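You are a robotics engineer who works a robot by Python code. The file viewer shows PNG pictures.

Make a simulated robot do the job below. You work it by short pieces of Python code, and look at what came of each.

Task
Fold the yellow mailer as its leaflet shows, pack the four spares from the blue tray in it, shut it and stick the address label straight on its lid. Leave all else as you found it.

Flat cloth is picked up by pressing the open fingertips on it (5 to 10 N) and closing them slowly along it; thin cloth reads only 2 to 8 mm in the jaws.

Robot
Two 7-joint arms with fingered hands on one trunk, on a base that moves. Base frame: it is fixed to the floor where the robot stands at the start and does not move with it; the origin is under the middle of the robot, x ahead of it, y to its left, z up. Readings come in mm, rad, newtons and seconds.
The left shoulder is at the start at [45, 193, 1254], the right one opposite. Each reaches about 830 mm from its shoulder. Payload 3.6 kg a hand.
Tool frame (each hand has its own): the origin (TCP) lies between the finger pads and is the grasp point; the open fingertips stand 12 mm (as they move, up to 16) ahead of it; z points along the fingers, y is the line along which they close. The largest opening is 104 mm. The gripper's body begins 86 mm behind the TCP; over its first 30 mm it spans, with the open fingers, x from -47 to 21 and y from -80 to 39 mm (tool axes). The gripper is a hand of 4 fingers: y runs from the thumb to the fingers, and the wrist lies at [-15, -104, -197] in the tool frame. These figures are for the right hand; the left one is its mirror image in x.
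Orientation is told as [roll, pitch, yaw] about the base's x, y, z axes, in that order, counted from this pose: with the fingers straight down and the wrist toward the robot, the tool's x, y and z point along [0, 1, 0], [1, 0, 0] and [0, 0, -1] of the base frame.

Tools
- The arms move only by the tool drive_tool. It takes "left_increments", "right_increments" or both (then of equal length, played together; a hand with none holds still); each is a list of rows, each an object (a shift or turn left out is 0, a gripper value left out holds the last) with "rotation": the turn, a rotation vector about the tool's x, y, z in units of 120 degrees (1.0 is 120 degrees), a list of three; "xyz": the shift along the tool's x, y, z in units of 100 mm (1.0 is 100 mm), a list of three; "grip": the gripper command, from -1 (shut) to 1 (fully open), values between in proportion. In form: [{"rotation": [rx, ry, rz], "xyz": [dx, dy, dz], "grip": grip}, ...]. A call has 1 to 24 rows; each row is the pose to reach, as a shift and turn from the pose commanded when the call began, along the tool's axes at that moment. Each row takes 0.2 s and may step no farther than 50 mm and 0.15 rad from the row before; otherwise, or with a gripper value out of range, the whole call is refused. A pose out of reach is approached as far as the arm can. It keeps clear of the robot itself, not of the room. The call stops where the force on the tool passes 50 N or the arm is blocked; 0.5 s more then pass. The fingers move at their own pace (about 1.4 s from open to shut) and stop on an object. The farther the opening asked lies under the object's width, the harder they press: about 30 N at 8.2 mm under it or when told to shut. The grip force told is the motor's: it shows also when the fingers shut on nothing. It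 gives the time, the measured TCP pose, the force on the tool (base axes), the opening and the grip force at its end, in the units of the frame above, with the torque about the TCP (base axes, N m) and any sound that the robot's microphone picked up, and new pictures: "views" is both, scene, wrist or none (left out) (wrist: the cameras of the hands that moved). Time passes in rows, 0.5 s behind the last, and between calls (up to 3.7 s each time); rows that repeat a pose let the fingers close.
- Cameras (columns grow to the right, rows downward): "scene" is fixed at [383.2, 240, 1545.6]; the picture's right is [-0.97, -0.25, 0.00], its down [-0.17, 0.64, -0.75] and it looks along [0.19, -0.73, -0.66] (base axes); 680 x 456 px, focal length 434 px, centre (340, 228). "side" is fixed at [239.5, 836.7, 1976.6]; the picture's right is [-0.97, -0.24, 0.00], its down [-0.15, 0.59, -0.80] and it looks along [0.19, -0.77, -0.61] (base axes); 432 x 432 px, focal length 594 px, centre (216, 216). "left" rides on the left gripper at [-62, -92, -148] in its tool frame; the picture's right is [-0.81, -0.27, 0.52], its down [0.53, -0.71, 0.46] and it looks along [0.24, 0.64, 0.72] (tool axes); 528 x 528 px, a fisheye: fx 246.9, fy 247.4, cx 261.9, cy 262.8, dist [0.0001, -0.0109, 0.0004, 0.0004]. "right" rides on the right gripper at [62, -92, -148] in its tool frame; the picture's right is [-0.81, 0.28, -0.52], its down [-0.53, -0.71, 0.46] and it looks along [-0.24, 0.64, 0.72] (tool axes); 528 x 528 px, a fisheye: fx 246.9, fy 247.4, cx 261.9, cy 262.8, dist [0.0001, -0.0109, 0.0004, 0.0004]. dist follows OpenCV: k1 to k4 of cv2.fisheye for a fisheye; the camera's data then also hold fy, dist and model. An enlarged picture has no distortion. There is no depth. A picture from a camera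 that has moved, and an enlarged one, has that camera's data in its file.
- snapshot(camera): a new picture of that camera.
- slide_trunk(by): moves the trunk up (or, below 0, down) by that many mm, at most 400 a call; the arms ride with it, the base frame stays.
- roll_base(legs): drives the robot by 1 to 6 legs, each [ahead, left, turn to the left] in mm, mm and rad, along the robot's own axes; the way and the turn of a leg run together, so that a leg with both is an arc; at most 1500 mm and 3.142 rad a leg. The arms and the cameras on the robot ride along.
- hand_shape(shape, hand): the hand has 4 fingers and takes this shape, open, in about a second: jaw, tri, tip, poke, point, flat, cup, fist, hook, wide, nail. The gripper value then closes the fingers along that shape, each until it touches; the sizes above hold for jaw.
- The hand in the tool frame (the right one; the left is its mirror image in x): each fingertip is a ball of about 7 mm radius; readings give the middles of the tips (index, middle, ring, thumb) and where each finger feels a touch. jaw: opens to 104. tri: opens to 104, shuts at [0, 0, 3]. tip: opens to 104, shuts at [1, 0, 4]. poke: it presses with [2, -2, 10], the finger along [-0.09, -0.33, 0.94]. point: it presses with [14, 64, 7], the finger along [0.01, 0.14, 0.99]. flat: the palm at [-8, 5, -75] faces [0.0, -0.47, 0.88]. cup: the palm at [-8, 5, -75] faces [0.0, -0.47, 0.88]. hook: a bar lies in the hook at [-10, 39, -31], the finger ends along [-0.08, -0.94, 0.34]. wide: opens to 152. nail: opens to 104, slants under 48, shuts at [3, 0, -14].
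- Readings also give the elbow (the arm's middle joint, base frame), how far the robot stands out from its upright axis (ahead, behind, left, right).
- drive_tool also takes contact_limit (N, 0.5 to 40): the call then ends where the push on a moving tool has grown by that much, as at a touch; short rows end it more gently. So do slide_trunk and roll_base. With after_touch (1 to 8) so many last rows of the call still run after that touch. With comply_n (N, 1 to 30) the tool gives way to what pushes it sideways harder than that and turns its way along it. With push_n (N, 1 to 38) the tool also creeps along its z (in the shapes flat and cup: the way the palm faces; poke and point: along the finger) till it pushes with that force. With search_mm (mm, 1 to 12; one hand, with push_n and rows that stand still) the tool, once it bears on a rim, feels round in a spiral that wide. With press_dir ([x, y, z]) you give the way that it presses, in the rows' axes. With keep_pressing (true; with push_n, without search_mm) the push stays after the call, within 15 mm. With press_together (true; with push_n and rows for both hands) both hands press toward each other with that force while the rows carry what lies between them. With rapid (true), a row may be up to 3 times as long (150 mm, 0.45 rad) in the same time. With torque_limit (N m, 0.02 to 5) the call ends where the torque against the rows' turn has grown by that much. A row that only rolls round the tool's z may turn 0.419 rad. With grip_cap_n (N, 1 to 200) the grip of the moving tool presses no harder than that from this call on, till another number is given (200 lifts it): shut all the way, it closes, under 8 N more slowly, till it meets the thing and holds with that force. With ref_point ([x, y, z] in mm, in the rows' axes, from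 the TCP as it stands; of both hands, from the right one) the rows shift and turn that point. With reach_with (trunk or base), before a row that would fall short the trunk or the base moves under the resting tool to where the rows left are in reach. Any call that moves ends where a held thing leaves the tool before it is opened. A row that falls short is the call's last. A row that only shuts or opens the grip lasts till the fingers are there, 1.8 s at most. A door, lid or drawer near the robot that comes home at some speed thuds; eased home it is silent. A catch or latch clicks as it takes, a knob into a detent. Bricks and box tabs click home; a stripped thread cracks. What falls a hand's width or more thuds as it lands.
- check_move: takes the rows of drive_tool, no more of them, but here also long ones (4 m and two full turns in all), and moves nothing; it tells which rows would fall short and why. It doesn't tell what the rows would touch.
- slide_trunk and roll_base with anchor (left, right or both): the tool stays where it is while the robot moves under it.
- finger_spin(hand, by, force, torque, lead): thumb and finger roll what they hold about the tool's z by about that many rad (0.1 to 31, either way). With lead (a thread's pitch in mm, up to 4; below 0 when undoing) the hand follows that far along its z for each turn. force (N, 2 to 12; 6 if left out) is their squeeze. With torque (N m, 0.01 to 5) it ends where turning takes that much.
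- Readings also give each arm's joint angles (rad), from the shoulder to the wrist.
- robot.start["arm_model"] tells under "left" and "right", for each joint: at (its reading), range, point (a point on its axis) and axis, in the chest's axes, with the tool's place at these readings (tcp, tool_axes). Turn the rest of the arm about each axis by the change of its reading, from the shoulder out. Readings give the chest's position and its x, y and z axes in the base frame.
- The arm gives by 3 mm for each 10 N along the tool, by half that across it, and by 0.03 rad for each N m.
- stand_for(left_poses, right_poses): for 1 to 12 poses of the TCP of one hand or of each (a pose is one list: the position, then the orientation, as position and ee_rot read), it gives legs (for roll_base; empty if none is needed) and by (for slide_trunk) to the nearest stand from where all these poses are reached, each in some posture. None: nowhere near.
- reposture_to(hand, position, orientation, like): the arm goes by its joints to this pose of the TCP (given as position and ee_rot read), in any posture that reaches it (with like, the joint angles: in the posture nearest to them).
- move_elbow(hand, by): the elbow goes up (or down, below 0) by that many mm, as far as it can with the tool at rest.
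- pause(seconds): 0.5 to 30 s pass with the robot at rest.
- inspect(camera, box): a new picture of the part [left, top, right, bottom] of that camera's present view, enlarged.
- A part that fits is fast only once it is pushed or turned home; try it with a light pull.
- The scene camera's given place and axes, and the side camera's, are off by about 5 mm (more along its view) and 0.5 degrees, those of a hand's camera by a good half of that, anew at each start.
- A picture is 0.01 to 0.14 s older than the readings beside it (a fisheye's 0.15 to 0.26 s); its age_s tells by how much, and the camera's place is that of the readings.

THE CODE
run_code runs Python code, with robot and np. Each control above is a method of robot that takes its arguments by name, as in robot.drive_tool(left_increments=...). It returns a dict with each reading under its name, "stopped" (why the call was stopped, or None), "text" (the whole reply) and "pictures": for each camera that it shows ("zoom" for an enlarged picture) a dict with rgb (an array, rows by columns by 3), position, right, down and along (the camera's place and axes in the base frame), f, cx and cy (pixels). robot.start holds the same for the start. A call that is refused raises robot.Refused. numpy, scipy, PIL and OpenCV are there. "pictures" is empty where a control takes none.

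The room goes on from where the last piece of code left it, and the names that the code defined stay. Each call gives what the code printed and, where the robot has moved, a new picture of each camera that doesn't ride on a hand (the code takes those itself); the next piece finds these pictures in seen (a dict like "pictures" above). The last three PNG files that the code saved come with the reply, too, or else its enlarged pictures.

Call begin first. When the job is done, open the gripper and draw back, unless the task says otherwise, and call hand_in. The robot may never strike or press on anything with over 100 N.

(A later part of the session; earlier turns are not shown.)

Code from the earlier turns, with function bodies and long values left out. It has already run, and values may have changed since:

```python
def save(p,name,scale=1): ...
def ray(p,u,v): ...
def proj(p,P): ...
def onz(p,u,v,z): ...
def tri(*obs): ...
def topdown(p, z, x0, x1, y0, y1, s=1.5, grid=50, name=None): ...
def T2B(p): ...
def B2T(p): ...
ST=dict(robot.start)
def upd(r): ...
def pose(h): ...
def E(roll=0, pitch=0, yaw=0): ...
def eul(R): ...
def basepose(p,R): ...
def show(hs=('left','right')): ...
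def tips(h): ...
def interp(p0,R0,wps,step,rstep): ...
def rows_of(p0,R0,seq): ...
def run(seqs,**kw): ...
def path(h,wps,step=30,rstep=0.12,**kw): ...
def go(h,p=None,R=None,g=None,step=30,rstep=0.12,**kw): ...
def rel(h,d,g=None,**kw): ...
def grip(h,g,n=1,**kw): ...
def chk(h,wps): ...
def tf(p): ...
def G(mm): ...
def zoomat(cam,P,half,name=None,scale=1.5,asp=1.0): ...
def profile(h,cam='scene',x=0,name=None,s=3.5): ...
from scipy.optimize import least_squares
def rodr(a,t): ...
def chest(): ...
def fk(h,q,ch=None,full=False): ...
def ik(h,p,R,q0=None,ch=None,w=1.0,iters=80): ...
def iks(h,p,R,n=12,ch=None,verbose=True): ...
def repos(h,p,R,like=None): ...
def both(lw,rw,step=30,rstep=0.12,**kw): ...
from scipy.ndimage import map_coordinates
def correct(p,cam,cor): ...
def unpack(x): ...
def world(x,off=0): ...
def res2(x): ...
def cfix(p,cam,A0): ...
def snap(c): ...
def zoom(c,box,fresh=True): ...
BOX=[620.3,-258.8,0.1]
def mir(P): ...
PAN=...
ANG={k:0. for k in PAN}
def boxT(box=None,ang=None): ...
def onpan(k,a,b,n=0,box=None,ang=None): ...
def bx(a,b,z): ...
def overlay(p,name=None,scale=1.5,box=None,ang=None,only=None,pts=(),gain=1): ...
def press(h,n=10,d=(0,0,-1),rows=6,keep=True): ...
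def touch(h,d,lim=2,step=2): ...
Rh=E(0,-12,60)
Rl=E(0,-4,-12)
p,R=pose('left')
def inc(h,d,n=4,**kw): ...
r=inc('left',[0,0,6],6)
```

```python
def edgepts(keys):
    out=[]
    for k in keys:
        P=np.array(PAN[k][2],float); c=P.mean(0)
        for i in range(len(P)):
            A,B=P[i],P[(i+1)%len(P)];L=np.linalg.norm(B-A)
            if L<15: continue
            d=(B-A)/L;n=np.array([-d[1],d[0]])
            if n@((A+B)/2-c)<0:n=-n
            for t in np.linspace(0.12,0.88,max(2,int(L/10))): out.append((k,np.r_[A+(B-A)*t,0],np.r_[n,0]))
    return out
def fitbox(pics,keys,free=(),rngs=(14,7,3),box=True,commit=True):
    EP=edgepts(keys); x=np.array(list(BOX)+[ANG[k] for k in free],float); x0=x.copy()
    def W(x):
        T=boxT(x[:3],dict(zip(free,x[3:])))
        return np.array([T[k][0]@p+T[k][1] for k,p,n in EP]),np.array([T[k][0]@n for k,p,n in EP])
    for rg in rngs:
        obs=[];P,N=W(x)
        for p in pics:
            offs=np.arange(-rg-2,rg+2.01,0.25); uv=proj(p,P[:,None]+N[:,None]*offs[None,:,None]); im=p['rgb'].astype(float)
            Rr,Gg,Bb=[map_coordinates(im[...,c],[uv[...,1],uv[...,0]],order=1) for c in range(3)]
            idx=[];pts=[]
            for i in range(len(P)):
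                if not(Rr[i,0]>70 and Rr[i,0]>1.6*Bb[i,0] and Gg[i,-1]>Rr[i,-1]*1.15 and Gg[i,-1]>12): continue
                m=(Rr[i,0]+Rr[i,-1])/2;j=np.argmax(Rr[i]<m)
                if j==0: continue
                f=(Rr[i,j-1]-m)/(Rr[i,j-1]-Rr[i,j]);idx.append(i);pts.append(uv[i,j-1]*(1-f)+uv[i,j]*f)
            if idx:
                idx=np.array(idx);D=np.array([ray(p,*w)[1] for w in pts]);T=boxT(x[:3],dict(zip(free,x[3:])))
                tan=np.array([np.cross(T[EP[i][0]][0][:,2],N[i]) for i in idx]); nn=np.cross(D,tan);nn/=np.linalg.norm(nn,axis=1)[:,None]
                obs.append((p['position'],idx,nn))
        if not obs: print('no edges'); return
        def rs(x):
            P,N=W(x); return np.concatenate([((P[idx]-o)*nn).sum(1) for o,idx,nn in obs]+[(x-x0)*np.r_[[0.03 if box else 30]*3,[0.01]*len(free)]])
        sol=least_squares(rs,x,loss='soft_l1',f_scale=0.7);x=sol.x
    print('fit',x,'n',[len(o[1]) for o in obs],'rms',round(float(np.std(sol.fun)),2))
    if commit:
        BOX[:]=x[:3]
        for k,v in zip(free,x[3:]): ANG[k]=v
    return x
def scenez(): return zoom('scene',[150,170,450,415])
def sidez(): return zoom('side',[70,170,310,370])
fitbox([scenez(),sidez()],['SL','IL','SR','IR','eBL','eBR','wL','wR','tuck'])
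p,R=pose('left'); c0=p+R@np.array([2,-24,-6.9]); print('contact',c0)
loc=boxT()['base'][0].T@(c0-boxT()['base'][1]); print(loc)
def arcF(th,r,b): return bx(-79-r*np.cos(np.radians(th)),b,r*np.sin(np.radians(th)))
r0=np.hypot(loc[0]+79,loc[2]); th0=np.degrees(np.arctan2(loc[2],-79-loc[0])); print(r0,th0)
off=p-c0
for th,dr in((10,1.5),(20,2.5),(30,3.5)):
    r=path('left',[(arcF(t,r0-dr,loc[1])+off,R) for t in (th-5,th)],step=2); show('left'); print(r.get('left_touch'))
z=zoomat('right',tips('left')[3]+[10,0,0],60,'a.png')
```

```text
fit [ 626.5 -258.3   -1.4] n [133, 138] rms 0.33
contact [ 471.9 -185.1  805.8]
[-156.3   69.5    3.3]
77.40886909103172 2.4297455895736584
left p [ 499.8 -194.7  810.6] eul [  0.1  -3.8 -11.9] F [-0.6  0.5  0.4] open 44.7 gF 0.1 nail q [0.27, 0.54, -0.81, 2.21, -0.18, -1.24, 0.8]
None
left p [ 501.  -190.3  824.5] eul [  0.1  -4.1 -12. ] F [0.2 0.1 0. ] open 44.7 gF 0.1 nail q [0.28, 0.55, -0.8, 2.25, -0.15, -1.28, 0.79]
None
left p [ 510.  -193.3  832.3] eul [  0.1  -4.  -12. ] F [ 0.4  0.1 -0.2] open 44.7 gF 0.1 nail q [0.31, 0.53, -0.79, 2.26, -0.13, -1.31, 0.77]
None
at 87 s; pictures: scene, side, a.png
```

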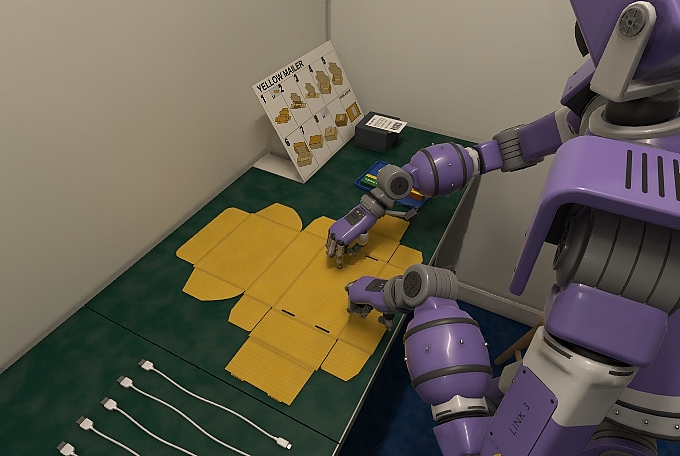

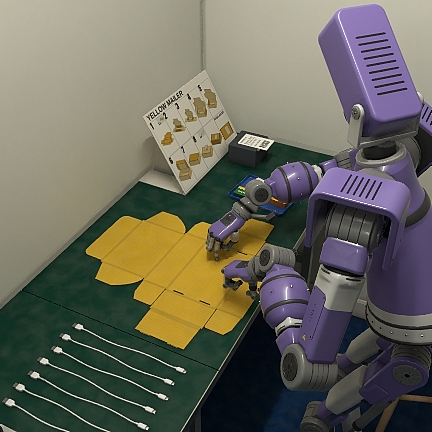

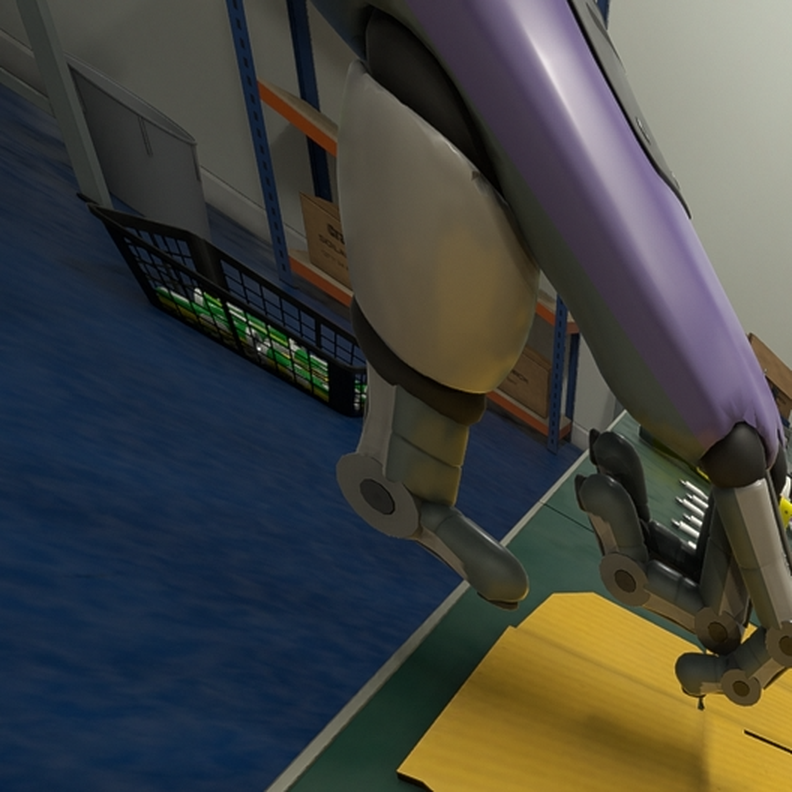

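```python
CMD={}
def cpose(h): return CMD[h] if CMD.get(h) is not None else pose(h)
def run(seqs,**kw):
    n=max(len(s) for s in seqs.values())
    seqs={h:s+[s[-1]]*(n-len(s)) for h,s in seqs.items()}
    i=0
    while i<n:
        j=min(n,i+24)
        a={h+'_increments':rows_of(*cpose(h),s[i:j]) for h,s in seqs.items()}
        r=upd(robot.drive_tool(**a,**kw)); short=False
        for h in('left','right'): ST[h+'_touch']=r.get(h+'_touch')
        if r['stopped']: print('STOPPED:',r['stopped'][:110])
        for l in r['text'].split('\n'):
            if any(w in l.lower() for w in('sound','heard','click','thud','short','out of reach')): print('  >>',l); short|=('reach' in l or 'short' in l)
        for h,s in seqs.items():
            CMD[h]=None if (r['stopped'] or short or 'push_n' in kw or 'comply_n' in kw) else (s[j-1][0],s[j-1][1])
        if r['stopped'] or short: return r
        i=j
    return r
def path(h,wps,step=30,rstep=0.12,**kw): return run({h:interp(*cpose(h),wps,step,rstep)},**kw)
def both(lw,rw,step=30,rstep=0.12,**kw):
    return run({'left':interp(*cpose('left'),lw,step,rstep),'right':interp(*cpose('right'),rw,step,rstep)},**kw)
def go(h,p=None,R=None,g=None,step=30,rstep=0.12,**kw):
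    p0,R0=cpose(h); return path(h,[(p0 if p is None else p,R0 if R is None else R,g)],step,rstep,**kw)
def rel(h,d,g=None,**kw): return go(h,cpose(h)[0]+np.array(d,float),None,g,**kw)
def press(h,n=10,d=(0,0,-1),rows=6,keep=True):
    p,R=cpose(h)
    return run({h:[(p,R,None)]*rows},push_n=n,press_dir=[float(v) for v in R.T@np.array(d,float)],keep_pressing=keep)
def drag(h,d,n=5,R1=None,step=4):
    p,R=cpose(h)
    return path(h,[(p+np.array(d,float),R if R1 is None else R1)],step=step,rstep=0.04,push_n=n,press_dir=[float(v) for v in R.T@np.array([0,0,-1.])])
def resync(h):
    CMD[h]=None
_repos=repos
def repos(h,p,R,like=None):
    r=_repos(h,p,R,like); CMD[h]=None
    if r is not None and not r['stopped']: CMD[h]=(np.asarray(p,float),R)
    return r
def shape(h,s): return upd(robot.hand_shape(shape=s,hand=h))
def wait(t=0.6): return upd(robot.pause(seconds=t))
def err(h): print(h,'meas-cmd',pose(h)[0]-cpose(h)[0])
go('left',[500,-100,900],E(0,-10,-20))
rel('right',[0,0,25]); go('right',bx(0,0,22),E(0,-12,60)); err('right')
touch('right',[0,0,-20]); press('right',6,keep=False); show('right')
drag('right',[-45,0,0],6); show('right')
fitbox([scenez(),sidez()],['SL','IL','SR','IR','eBL','eBR','wL','wR','tuck'],rngs=(45,14,7,3))
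overlay(scenez(),'a.png');
```

```text
right meas-cmd [-1.2 -2.6 -6.1]
STOPPED: stopped in row 5 (right hand): the force on the tool changed by as much as was asked; the commanded pose now l
right p [ 623.4 -260.5  812.6] eul [ -0.2 -11.7  60.1] F [-0.6  1.   4.9] open 0.0 gF 0.0 poke q [0.85, 0.55, -0.99, 1.65, 0.96, -0.7, -0.32]
right p [ 581.2 -261.4  812.1] eul [ -0.4 -11.8  60. ] F [ 2.2 -2.   8. ] open 0.0 gF 0.0 poke q [0.74, 0.61, -0.97, 1.81, 0.82, -0.71, -0.21]
fit [ 626.5 -258.4   -1.4] n [139, 145] rms 0.36
at 96 s; pictures: scene, side, a.png
```

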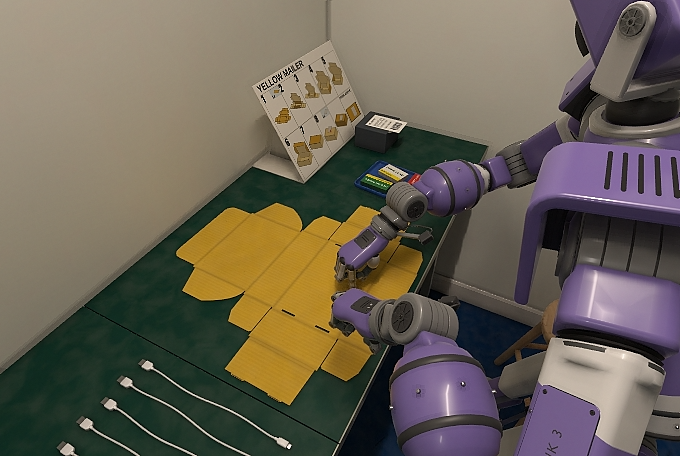

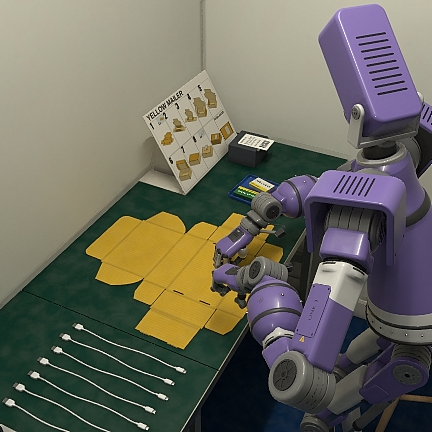

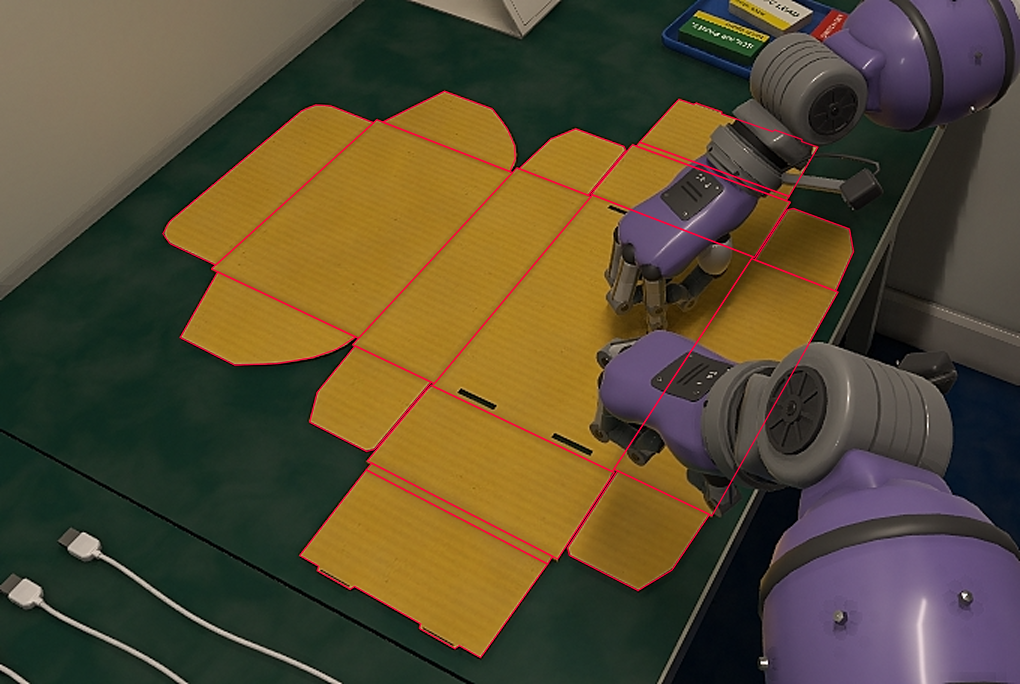

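```python
DIRTY={'left':False,'right':True}
_run=run
def run(seqs,**kw):
    was={h:DIRTY[h] for h in seqs}
    r=_run(seqs,**kw)
    for h in seqs:
        if CMD.get(h) is None: DIRTY[h]=True
        elif was[h]: CMD[h]=None; DIRTY[h]=False
    return r
rel('right',[0,0,40]); shape('right','jaw')
go('right',bx(0,-15,30),E(0,0,80)); err('right'); print(tips('right'))
touch('right',[0,0,-25]); r=press('right',6,keep=False); show('right'); print(ST['right_touch'])
drag('right',[-45,0,0],6); show('right'); print(ST['right_touch'])
fitbox([scenez(),sidez()],['SL','IL','SR','IR','eBL','eBR','wL','wR','tuck'],rngs=(45,14,7,3))
overlay(scenez(),'a.png');
```

```text
right meas-cmd [-2.   0.9 -0.2]
[[ 627.8 -217.9  828.3]
 [ 645.1 -215.9  827.3]
 [ 660.4 -218.9  831.8]
 [ 614.2 -331.1  831.3]]
STOPPED: stopped in row 12 (right hand): the force on the tool changed by as much as was asked; the commanded pose now 
right p [ 625.9 -273.   814.4] eul [-0.1 -0.6 79.9] F [-0.4 -1.4  7.4] open 97.0 gF 0.0 jaw q [1.05, 0.48, -1.07, 1.47, 1.25, -0.98, -0.72]
[None, [-9.9, 62.3, 10.6], None, None]
right p [ 582.6 -271.   812.7] eul [-0.3 -0.7 79.5] F [ 3.3 -0.2  7.2] open 97.8 gF 0.2 jaw q [0.97, 0.56, -1.09, 1.67, 1.16, -0.96, -0.59]
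[None, [-8.4, 61.9, 12.0], None, None]
fit [ 626.5 -258.4   -1.4] n [137, 135] rms 0.34
at 107 s; pictures: scene, side, a.png
```

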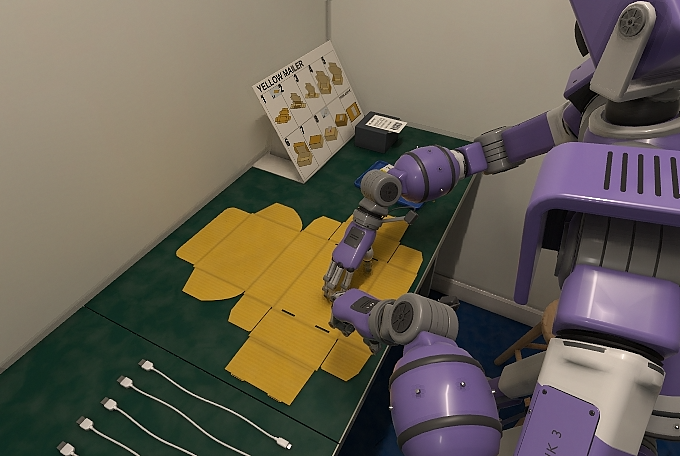

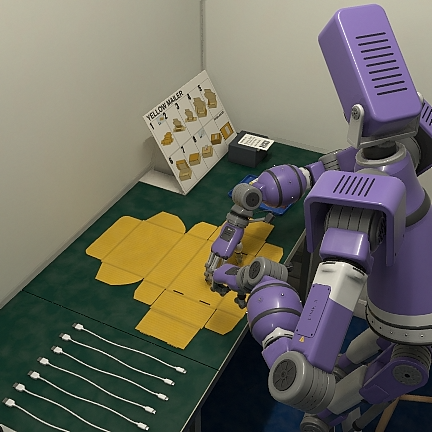

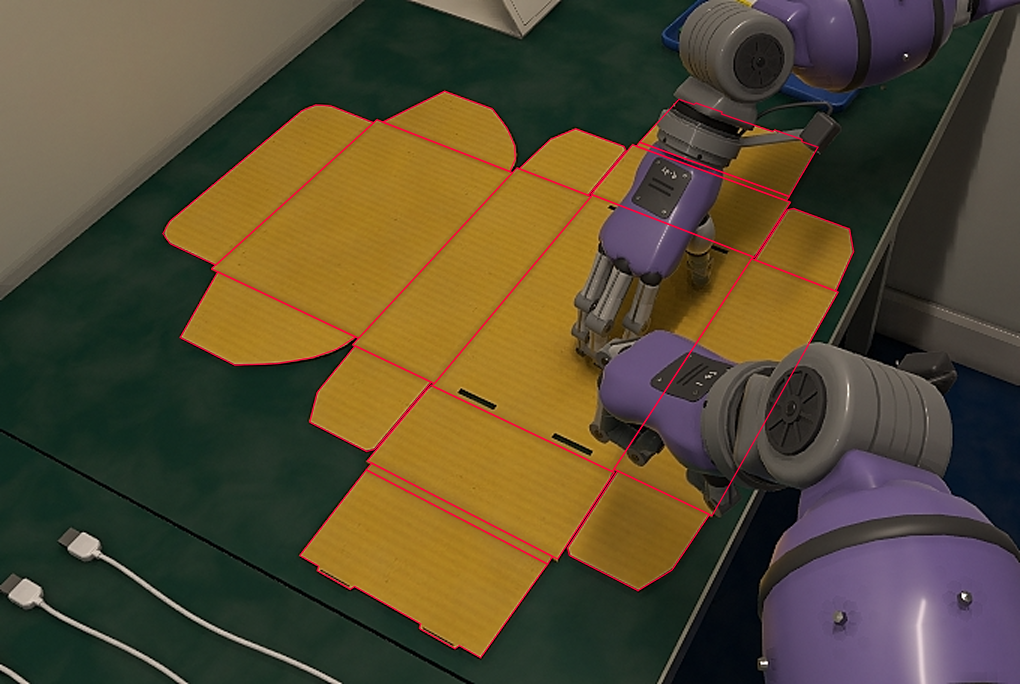

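```python
rel('right',[0,0,50]); shape('right','nail'); 
def tcp_for(tipP,R,tool): return np.asarray(tipP,float)-R@np.asarray(tool,float)
IDX={'left':np.array([-1,28.5,-14.]),'right':np.array([1,28,-14.])}
THB={'left':np.array([-1,-30,-15.]),'right':np.array([1,-29,-15.])}
Rl=E(0,7,-5);Rr=E(0,7,5)
both([(tcp_for(bx(95,245,60),Rl,IDX['left']),Rl,G(44))],[(tcp_for(bx(95,-245,60),Rr,IDX['right']),Rr,G(44))])
both([(tcp_for(bx(92,245,18),Rl,IDX['left']),Rl)],[(tcp_for(bx(92,-245,18),Rr,IDX['right']),Rr)])
for h in('left','right'): err(h); print(tips(h)[[0,3]])
for h in('left','right'):
    touch(h,[0,0,-16],lim=1.5,step=1); show(h); print(tips(h)[[0,3]],ST[h+'_touch'])
def inc2(dl,dr,n=10,**kw):
    a={}
    for h,d in(('left',dl),('right',dr)):
        R=cpose(h)[1]; a[h]=[(cpose(h)[0]+np.array(d,float)*(i+1)/n,R,None) for i in range(n)]
    return run(a,**kw)
inc2([-55,0,0],[-55,0,0],16); show()
fitbox([scenez(),sidez()],['SL','IL','SR','IR','eBL','eBR','wL','wR','tuck'],rngs=(45,14,7,3))
overlay(scenez(),'a.png');
```

```text
left meas-cmd [-1.1  2.6  0.2]
[[724.  -12.6 820.1]
 [665.6  -8.6 828.6]]
right meas-cmd [1.8 2.2 1.3]
[[ 714.8 -502.9  821.6]
 [ 657.7 -508.6  829.9]]
STOPPED: stopped in row 16 (left hand): the force on the tool changed by as much as was asked; the commanded pose now l
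left p [694.8 -10.3 797.4] eul [ 0.2  7.2 -4.6] F [-0.2 -0.7  2.3] open 43.7 gF 0.1 nail q [0.79, 0.67, -0.64, 1.49, 0.58, -1.06, 0.42]
[[725.4 -13.4 807.3]
 [667.   -9.4 815.6]] [[-5.1, 25.9, -6.3], None, None, None]
STOPPED: stopped in row 16 (right hand): the force on the tool changed by as much as was asked; the commanded pose now 
right p [ 684.8 -506.9  796.7] eul [0.3 6.8 5. ] F [ 0.8 -0.6  0.2] open 43.2 gF 0.0 nail q [0.85, 0.75, -0.79, 1.52, 0.64, -0.99, 0.49]
[[ 714.4 -503.   807. ]
 [ 657.3 -508.7  815.3]] [[4.9, 26.1, -6.2], None, None, None]
left p [638.5 -11.1 796.4] eul [ 0.3  7.3 -4.5] F [0.2 0.6 2.2] open 43.3 gF 0.1 nail q [0.62, 0.77, -0.6, 1.73, 0.53, -1.09, 0.53]
right p [ 630.5 -506.4  797.6] eul [0.4 6.9 4.9] F [ 0.4  0.7 -0.6] open 43.0 gF 0.1 nail q [0.7, 0.86, -0.76, 1.75, 0.58, -1.0, 0.62]
fit [ 584.  -258.7   -0.8] n [117, 126] rms 0.33
at 125 s; pictures: scene, side, a.png
```

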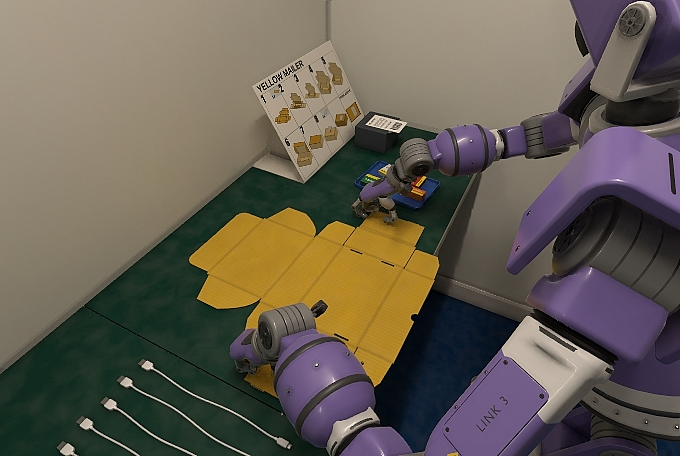

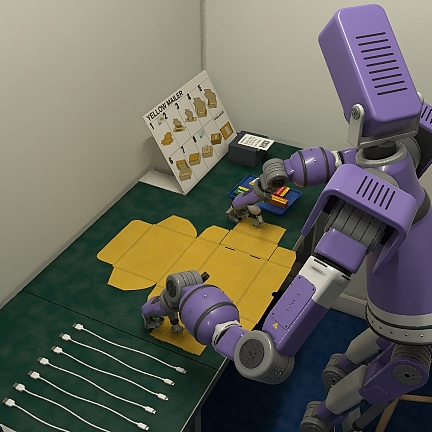

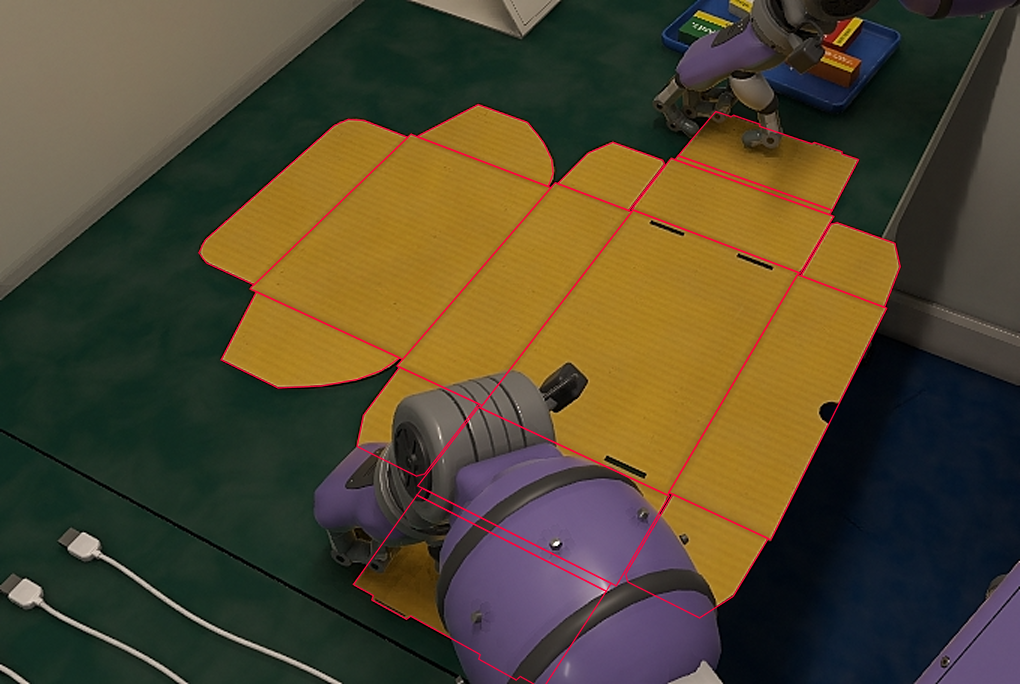

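```python
inc2([8,0,40],[8,0,40],4)
both([([560,-60,880],E(0,-10,-15))],[([620,-440,880],E(0,0,40))])
shape('right','jaw')
Rh=E(0,-1.5,85)
go('right',bx(15,-68,28),Rh,G(70)); err('right')
touch('right',[0,0,-25]); r=press('right',12); show('right'); print(ST['right_touch'],tips('right'))
def arcpt(k,th,r,t,off=8.5):
    # point at radius r from the crease of panel k (F,B,SL,SR), t along the crease, off outside the board
    a,b={'F':(-79-r,t),'B':(79+r,t),'SL':(t,123+r),'SR':(t,-123-r)}[k]
    return onpan(k,a,b,-off,ang={k:th})
Rl=E(0,-22,-20)
w=[(tcp_for(arcpt('F',0,100,70)+[0,0,50],Rl,THB['left']),Rl,G(46)),(tcp_for(arcpt('F',0,98,70,11),Rl,THB['left']),Rl),(tcp_for(arcpt('F',0,70,70,11),Rl,THB['left']),Rl)]
print(chk('left',w))
```

```text
right meas-cmd [-0.7 -0.6  1.2]
STOPPED: stopped in row 10 (right hand): the force on the tool changed by as much as was asked; the commanded pose now 
right p [ 597.5 -328.4  814.1] eul [ 0.1 -0.9 84.7] F [-1.2  0.2 12.8] open 69.9 gF 0.0 jaw q [0.99, 0.64, -1.04, 1.58, 1.38, -1.0, -0.88]
[None, [-8.1, 41.8, 11.9], None, [4.0, -48.8, 11.6]] [[ 596.  -286.   810.7]
 [ 611.7 -287.5  810.7]
 [ 629.4 -288.2  814.7]
 [ 593.4 -371.8  811.3]]
every row is in reach
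left fingertips at the last pose, as now bent (base frame): [[431.0, -308.0, 813.0], [401.0, -276.0, 831.0], [404.0, -259.0, 838.0], [385.0, -278.0, 792.0]]
at 135 s; pictures: scene, side
```

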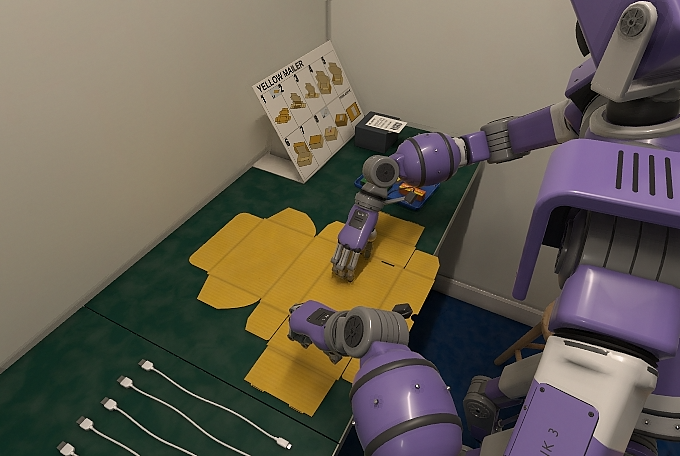

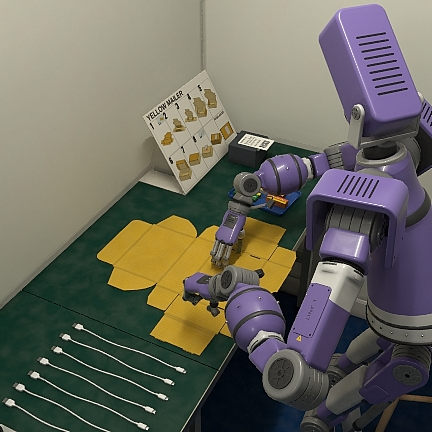

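```python
path('left',w[:1]); err('left')
path('left',w[1:2],step=10); path('left',w[2:],step=5,contact_limit=4); err('left'); show('left'); print(tips('left')[[0,3]],ST['left_touch'])
z=zoomat('right',tips('left')[3]+[10,0,0],60,'a.png')
z=zoomat('left',pose('left')[0],60,'b.png')
```

```text
left meas-cmd [-1.3  1.1  0.5]
left meas-cmd [-1.3 -0.5  1. ]
left p [ 466.5 -197.5  789.8] eul [  0.1 -22.1 -20.1] F [-0.2  0.1  0.5] open 45.6 gF 0.1 nail q [-0.12, 0.52, -0.65, 2.13, -0.62, -0.61, 0.87]
[[ 486.8 -206.   814.1]
 [ 435.  -187.4  792.1]] None
at 141 s; pictures: scene, side, a.png, b.png
```

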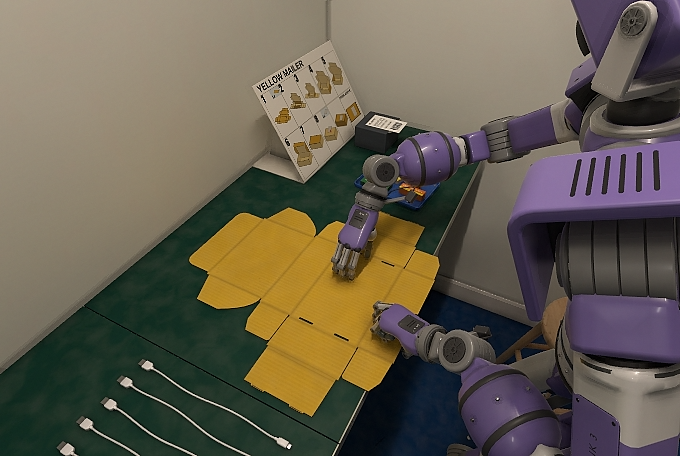

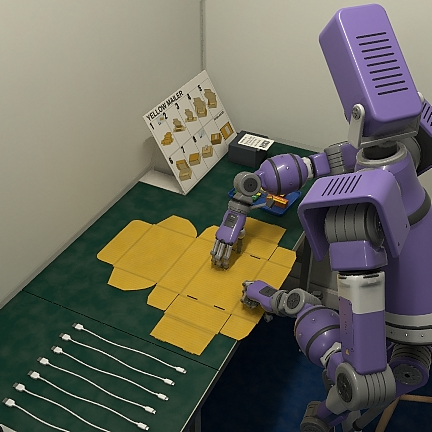

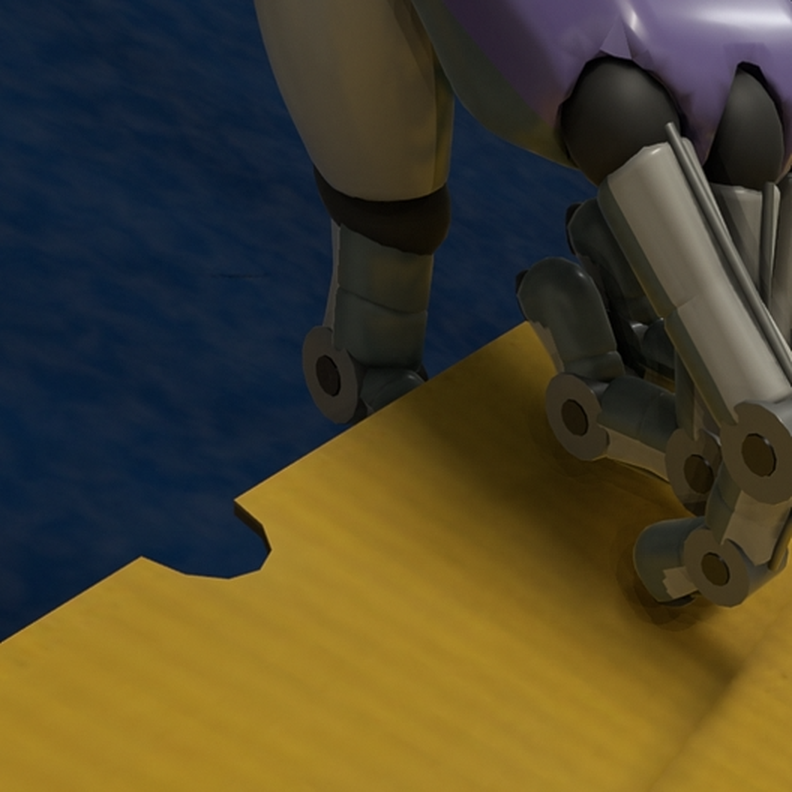

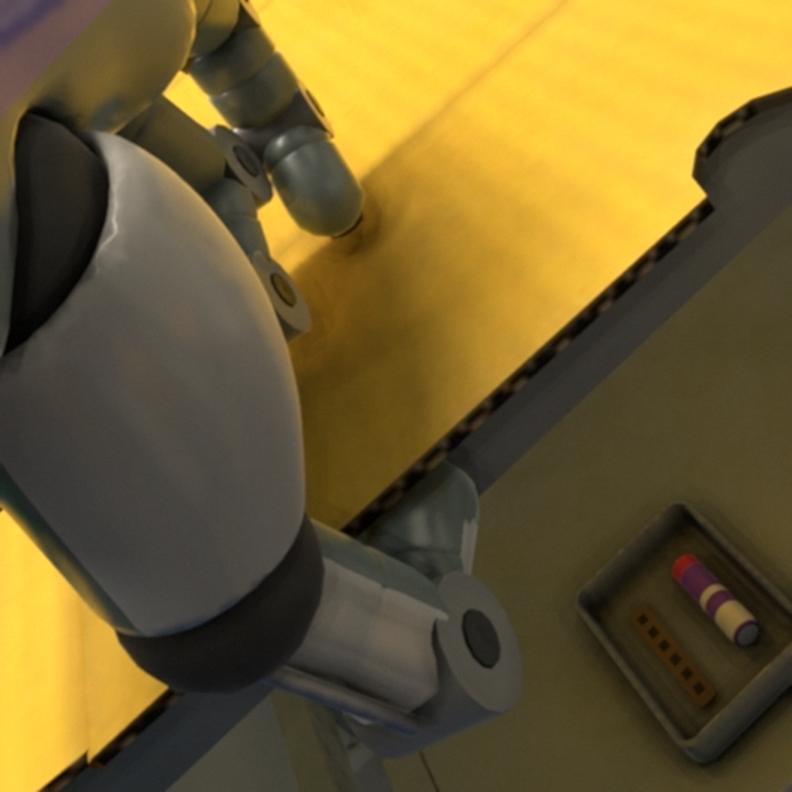

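```python
def Fm(h): return B2T(ST[h+'_contact_force'])
def foldF(ths,r=68):
    w=[]
    for th in ths:
        R=E(0,np.interp(th,[0,90,140],[-22,-8,-4]),-20)
        w.append((tcp_for(arcpt('F',th,r,70),R,THB['left']),R))
    return path('left',w,step=6)
for a in ([5,10,15],[22,30,38,45],[52,60,70],[80,90]):
    foldF(a); wait(0.8); print(a[-1],Fm('left'),Fm('right'),pose('left')[0]-cpose('left')[0])
ANG['F']=90
overlay(scenez(),'a.png'); overlay(snap('right'),'b.png',1.8);
```

```text
15 [-1.1  1.4 -3.4] [-0.3 -1.  11.3] [-1.3  0.4 -0.2]
45 [-1.6  2.1 -3.8] [ 0.5 -1.5 11.6] [-0.6 -0.6  0.1]
70 [-2.   1.7 -2.9] [ 1.  -0.2 10.1] [0.4 1.  0.2]
90 [-3.2  1.4 -2. ] [ 0.9  0.8 11.1] [-0.8  1.2  1.1]
at 150 s; pictures: scene, side, a.png, b.png
```

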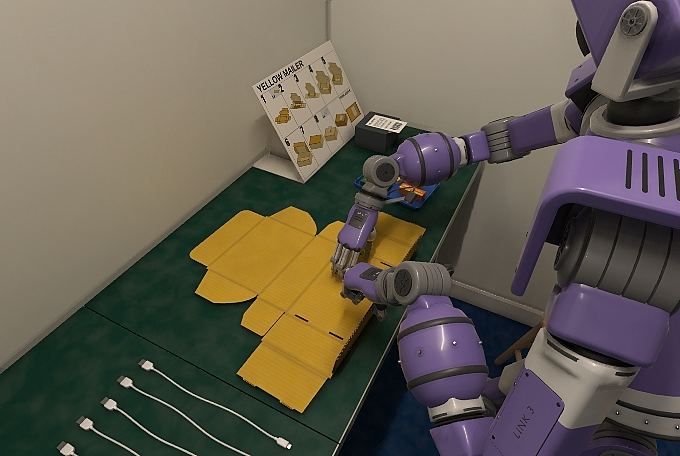

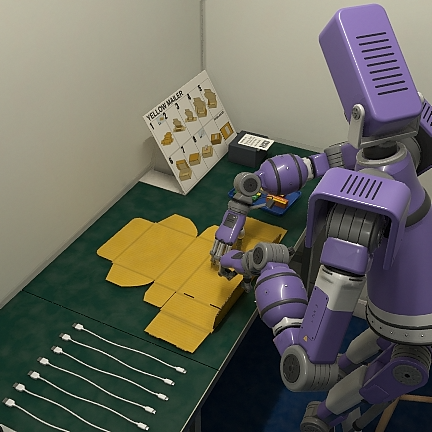

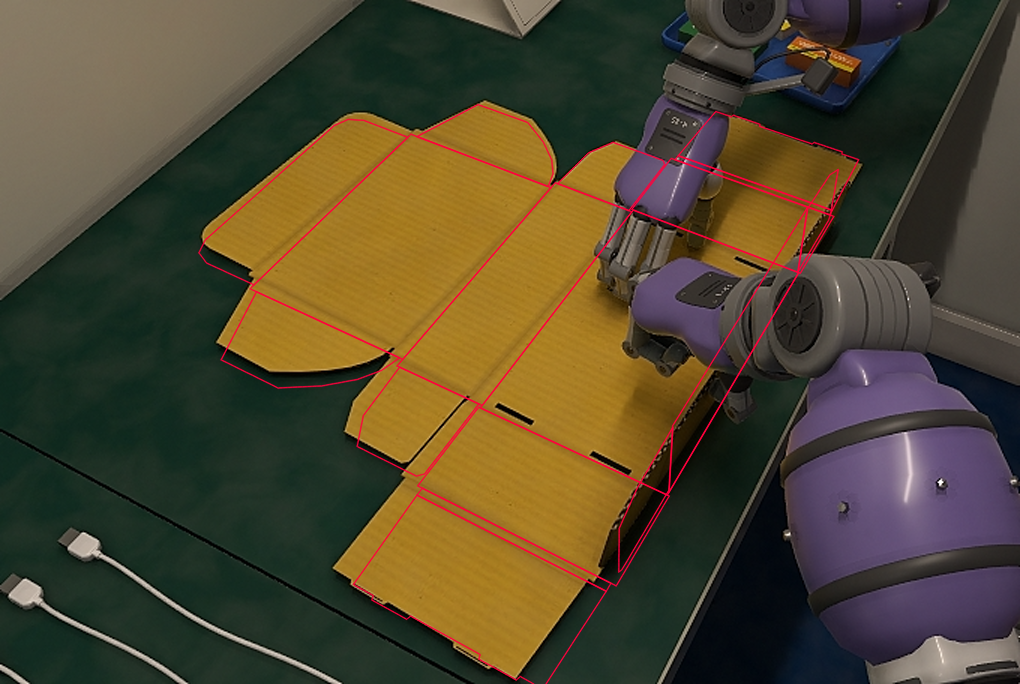

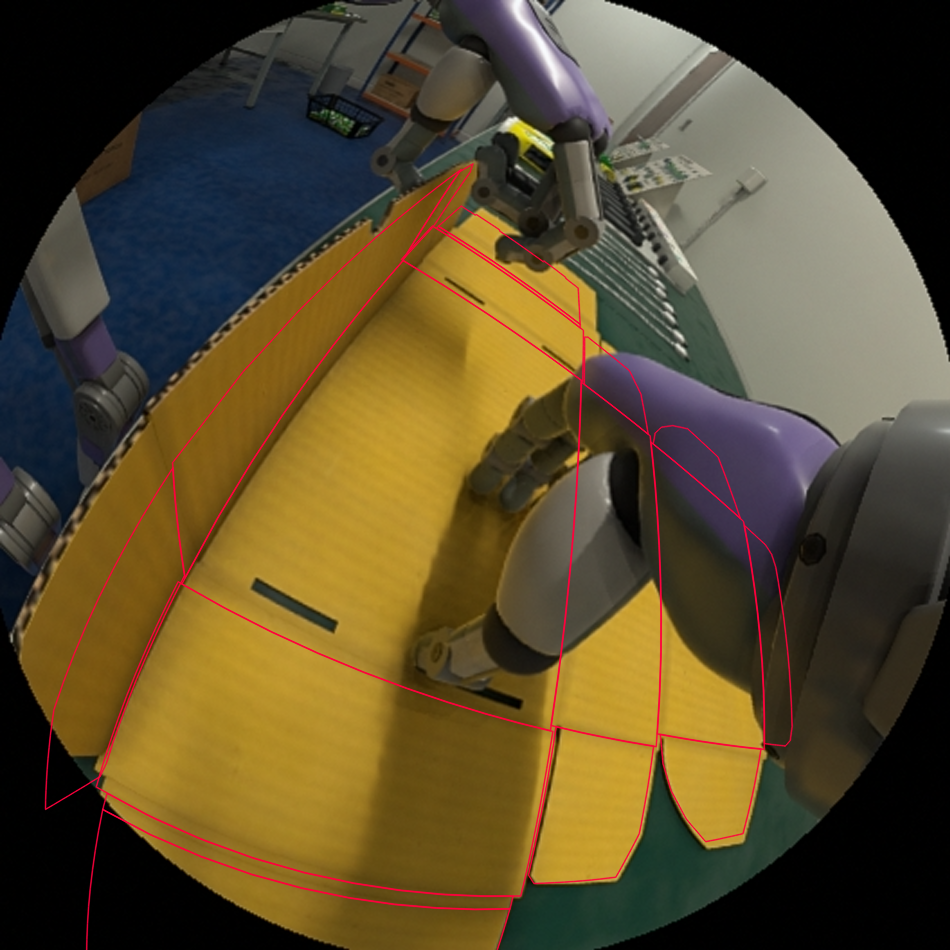

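```python
foldF([80,70,60]); rel('left',[-12,0,0],step=6); rel('left',[0,0,40]); show()
FLAT=['SL','IL','SR','IR','eBL','eBR','wL','wR','tuck']
fitbox([scenez(),sidez()],FLAT,rngs=(20,10,5,3))
ANG['F']=65
overlay(scenez(),'a.png'); overlay(snap('right'),'b.png',1.8);
```

```text
left p [ 483.  -198.9  890.4] eul [  0.1 -12.5 -20. ] F [ 0.4 -1.  -0.1] open 46.1 gF 0.2 nail q [0.15, 0.57, -0.71, 2.49, -0.18, -1.22, 0.61]
right p [ 597.3 -326.3  814.8] eul [-0.1 -1.  84.9] F [-0.6  4.  12.3] open 71.2 gF 0.0 jaw q [0.99, 0.64, -1.04, 1.58, 1.38, -1.01, -0.88]
fit [ 589.2 -256.7   -3.1] n [144, 143] rms 0.49
at 154 s; pictures: scene, side, a.png, b.png
```

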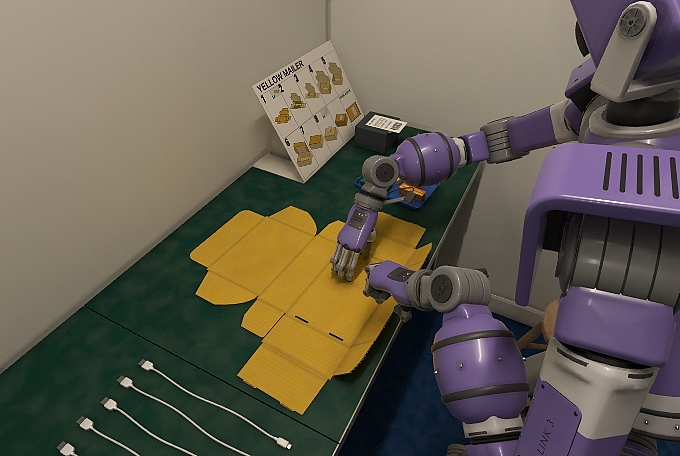

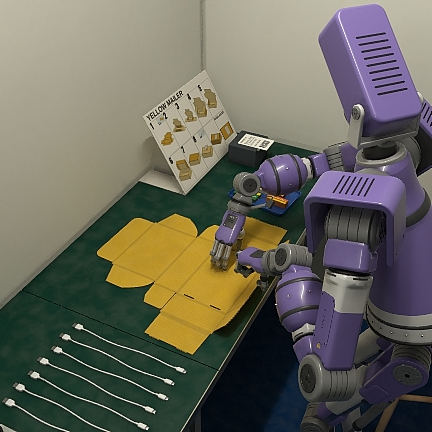

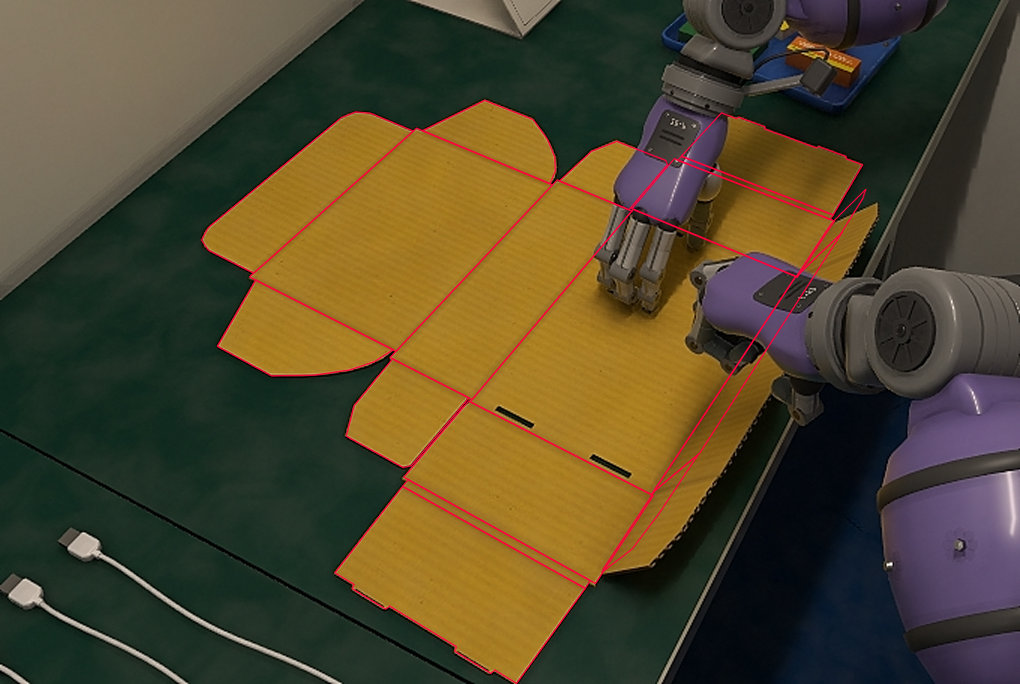

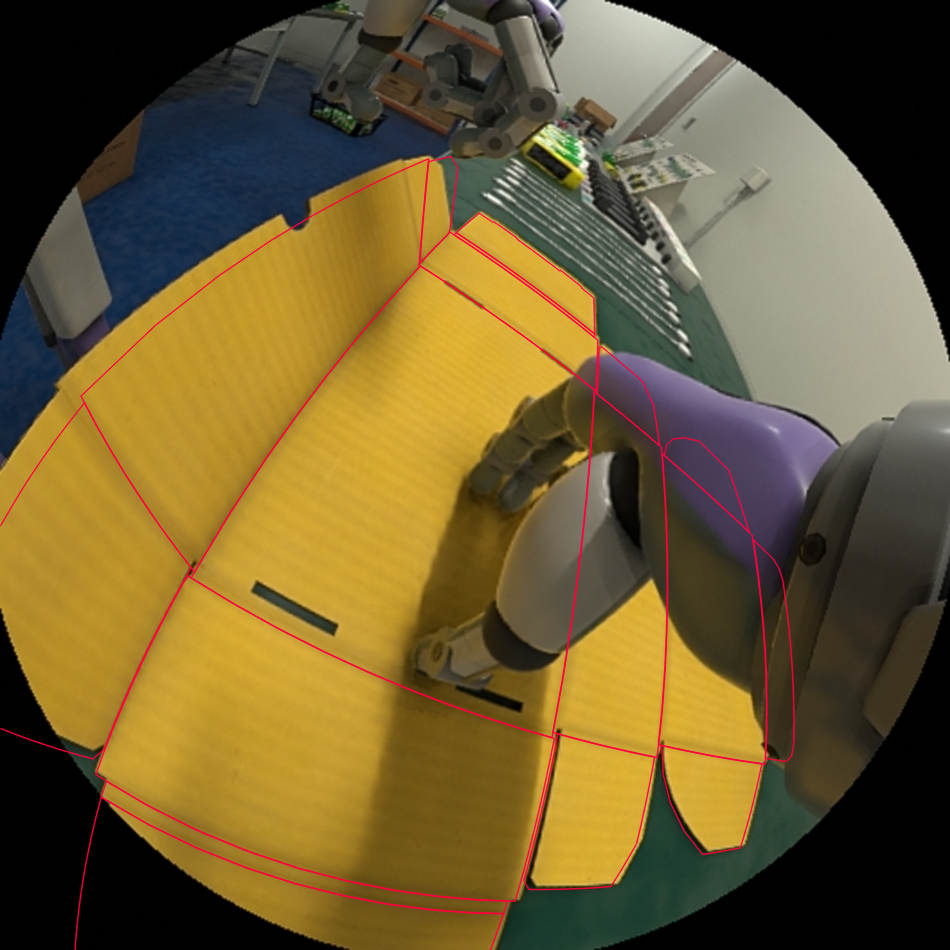

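```python
fitbox([scenez(),sidez(),snap('right')],FLAT+['F','eFL','eFR'],free=['F'],rngs=(14,7,3))
def hookB(th,pitch,yaw=-15,a=277,b=160,off=9.5):
    R=E(0,pitch,yaw); return (tcp_for(onpan('wL',a,b,-off,ang={'B':th}),R,IDX['left']),R)
W=[hookB(6,14),hookB(40,0),hookB(80,-25),hookB(120,-35)]
W[0]=(W[0][0]+[25,0,0],W[0][1])
for p,R in W: print(p); iks('left',p,R,n=1)
def stand(L=None,Rr=None):
    a={}
    if L: a['left_poses']=[sum(basepose(*w[:2]),[]) for w in L]
    if Rr: a['right_poses']=[sum(basepose(*w[:2]),[]) for w in Rr]
    r=robot.stand_for(**a); print(r['text']); return r
r=stand(W,[(bx(-125,-20,80),E(0,-10,60)),(bx(-10,-20,12),E(0,-10,20))])
```

```text
fit [ 589.2 -256.5   -3.1   51.3] n [150, 144, 71] rms 0.73
[ 869.6 -102.5  807.1]
   none
[ 806.9 -101.   908.5]
   0 [1.22, 0.49, -0.83, 1.26, 0.72, -1.07, 0.29] margin 0.89 elbow [ 447.8   62.1 1089.6]
[701.3 -97.1 971.1]
   0 [0.64, 0.73, -0.49, 2.08, 0.31, -0.94, 0.56] margin 0.43 elbow [ 311.7  134.2 1031.6]
[571.5 -91.2 950.9]
   0 [-0.03, 0.84, -0.29, 2.42, -0.25, -0.66, 0.91] margin 0.09 elbow [ 164.8  164.3 1043.2]
legs: [[75.0, 300.0, 0.0], [0.0, 0.0, -0.262]]
by: -100.0
at 154 s; pictures: scene, side, 204_zoom.png, 205_zoom.png
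```

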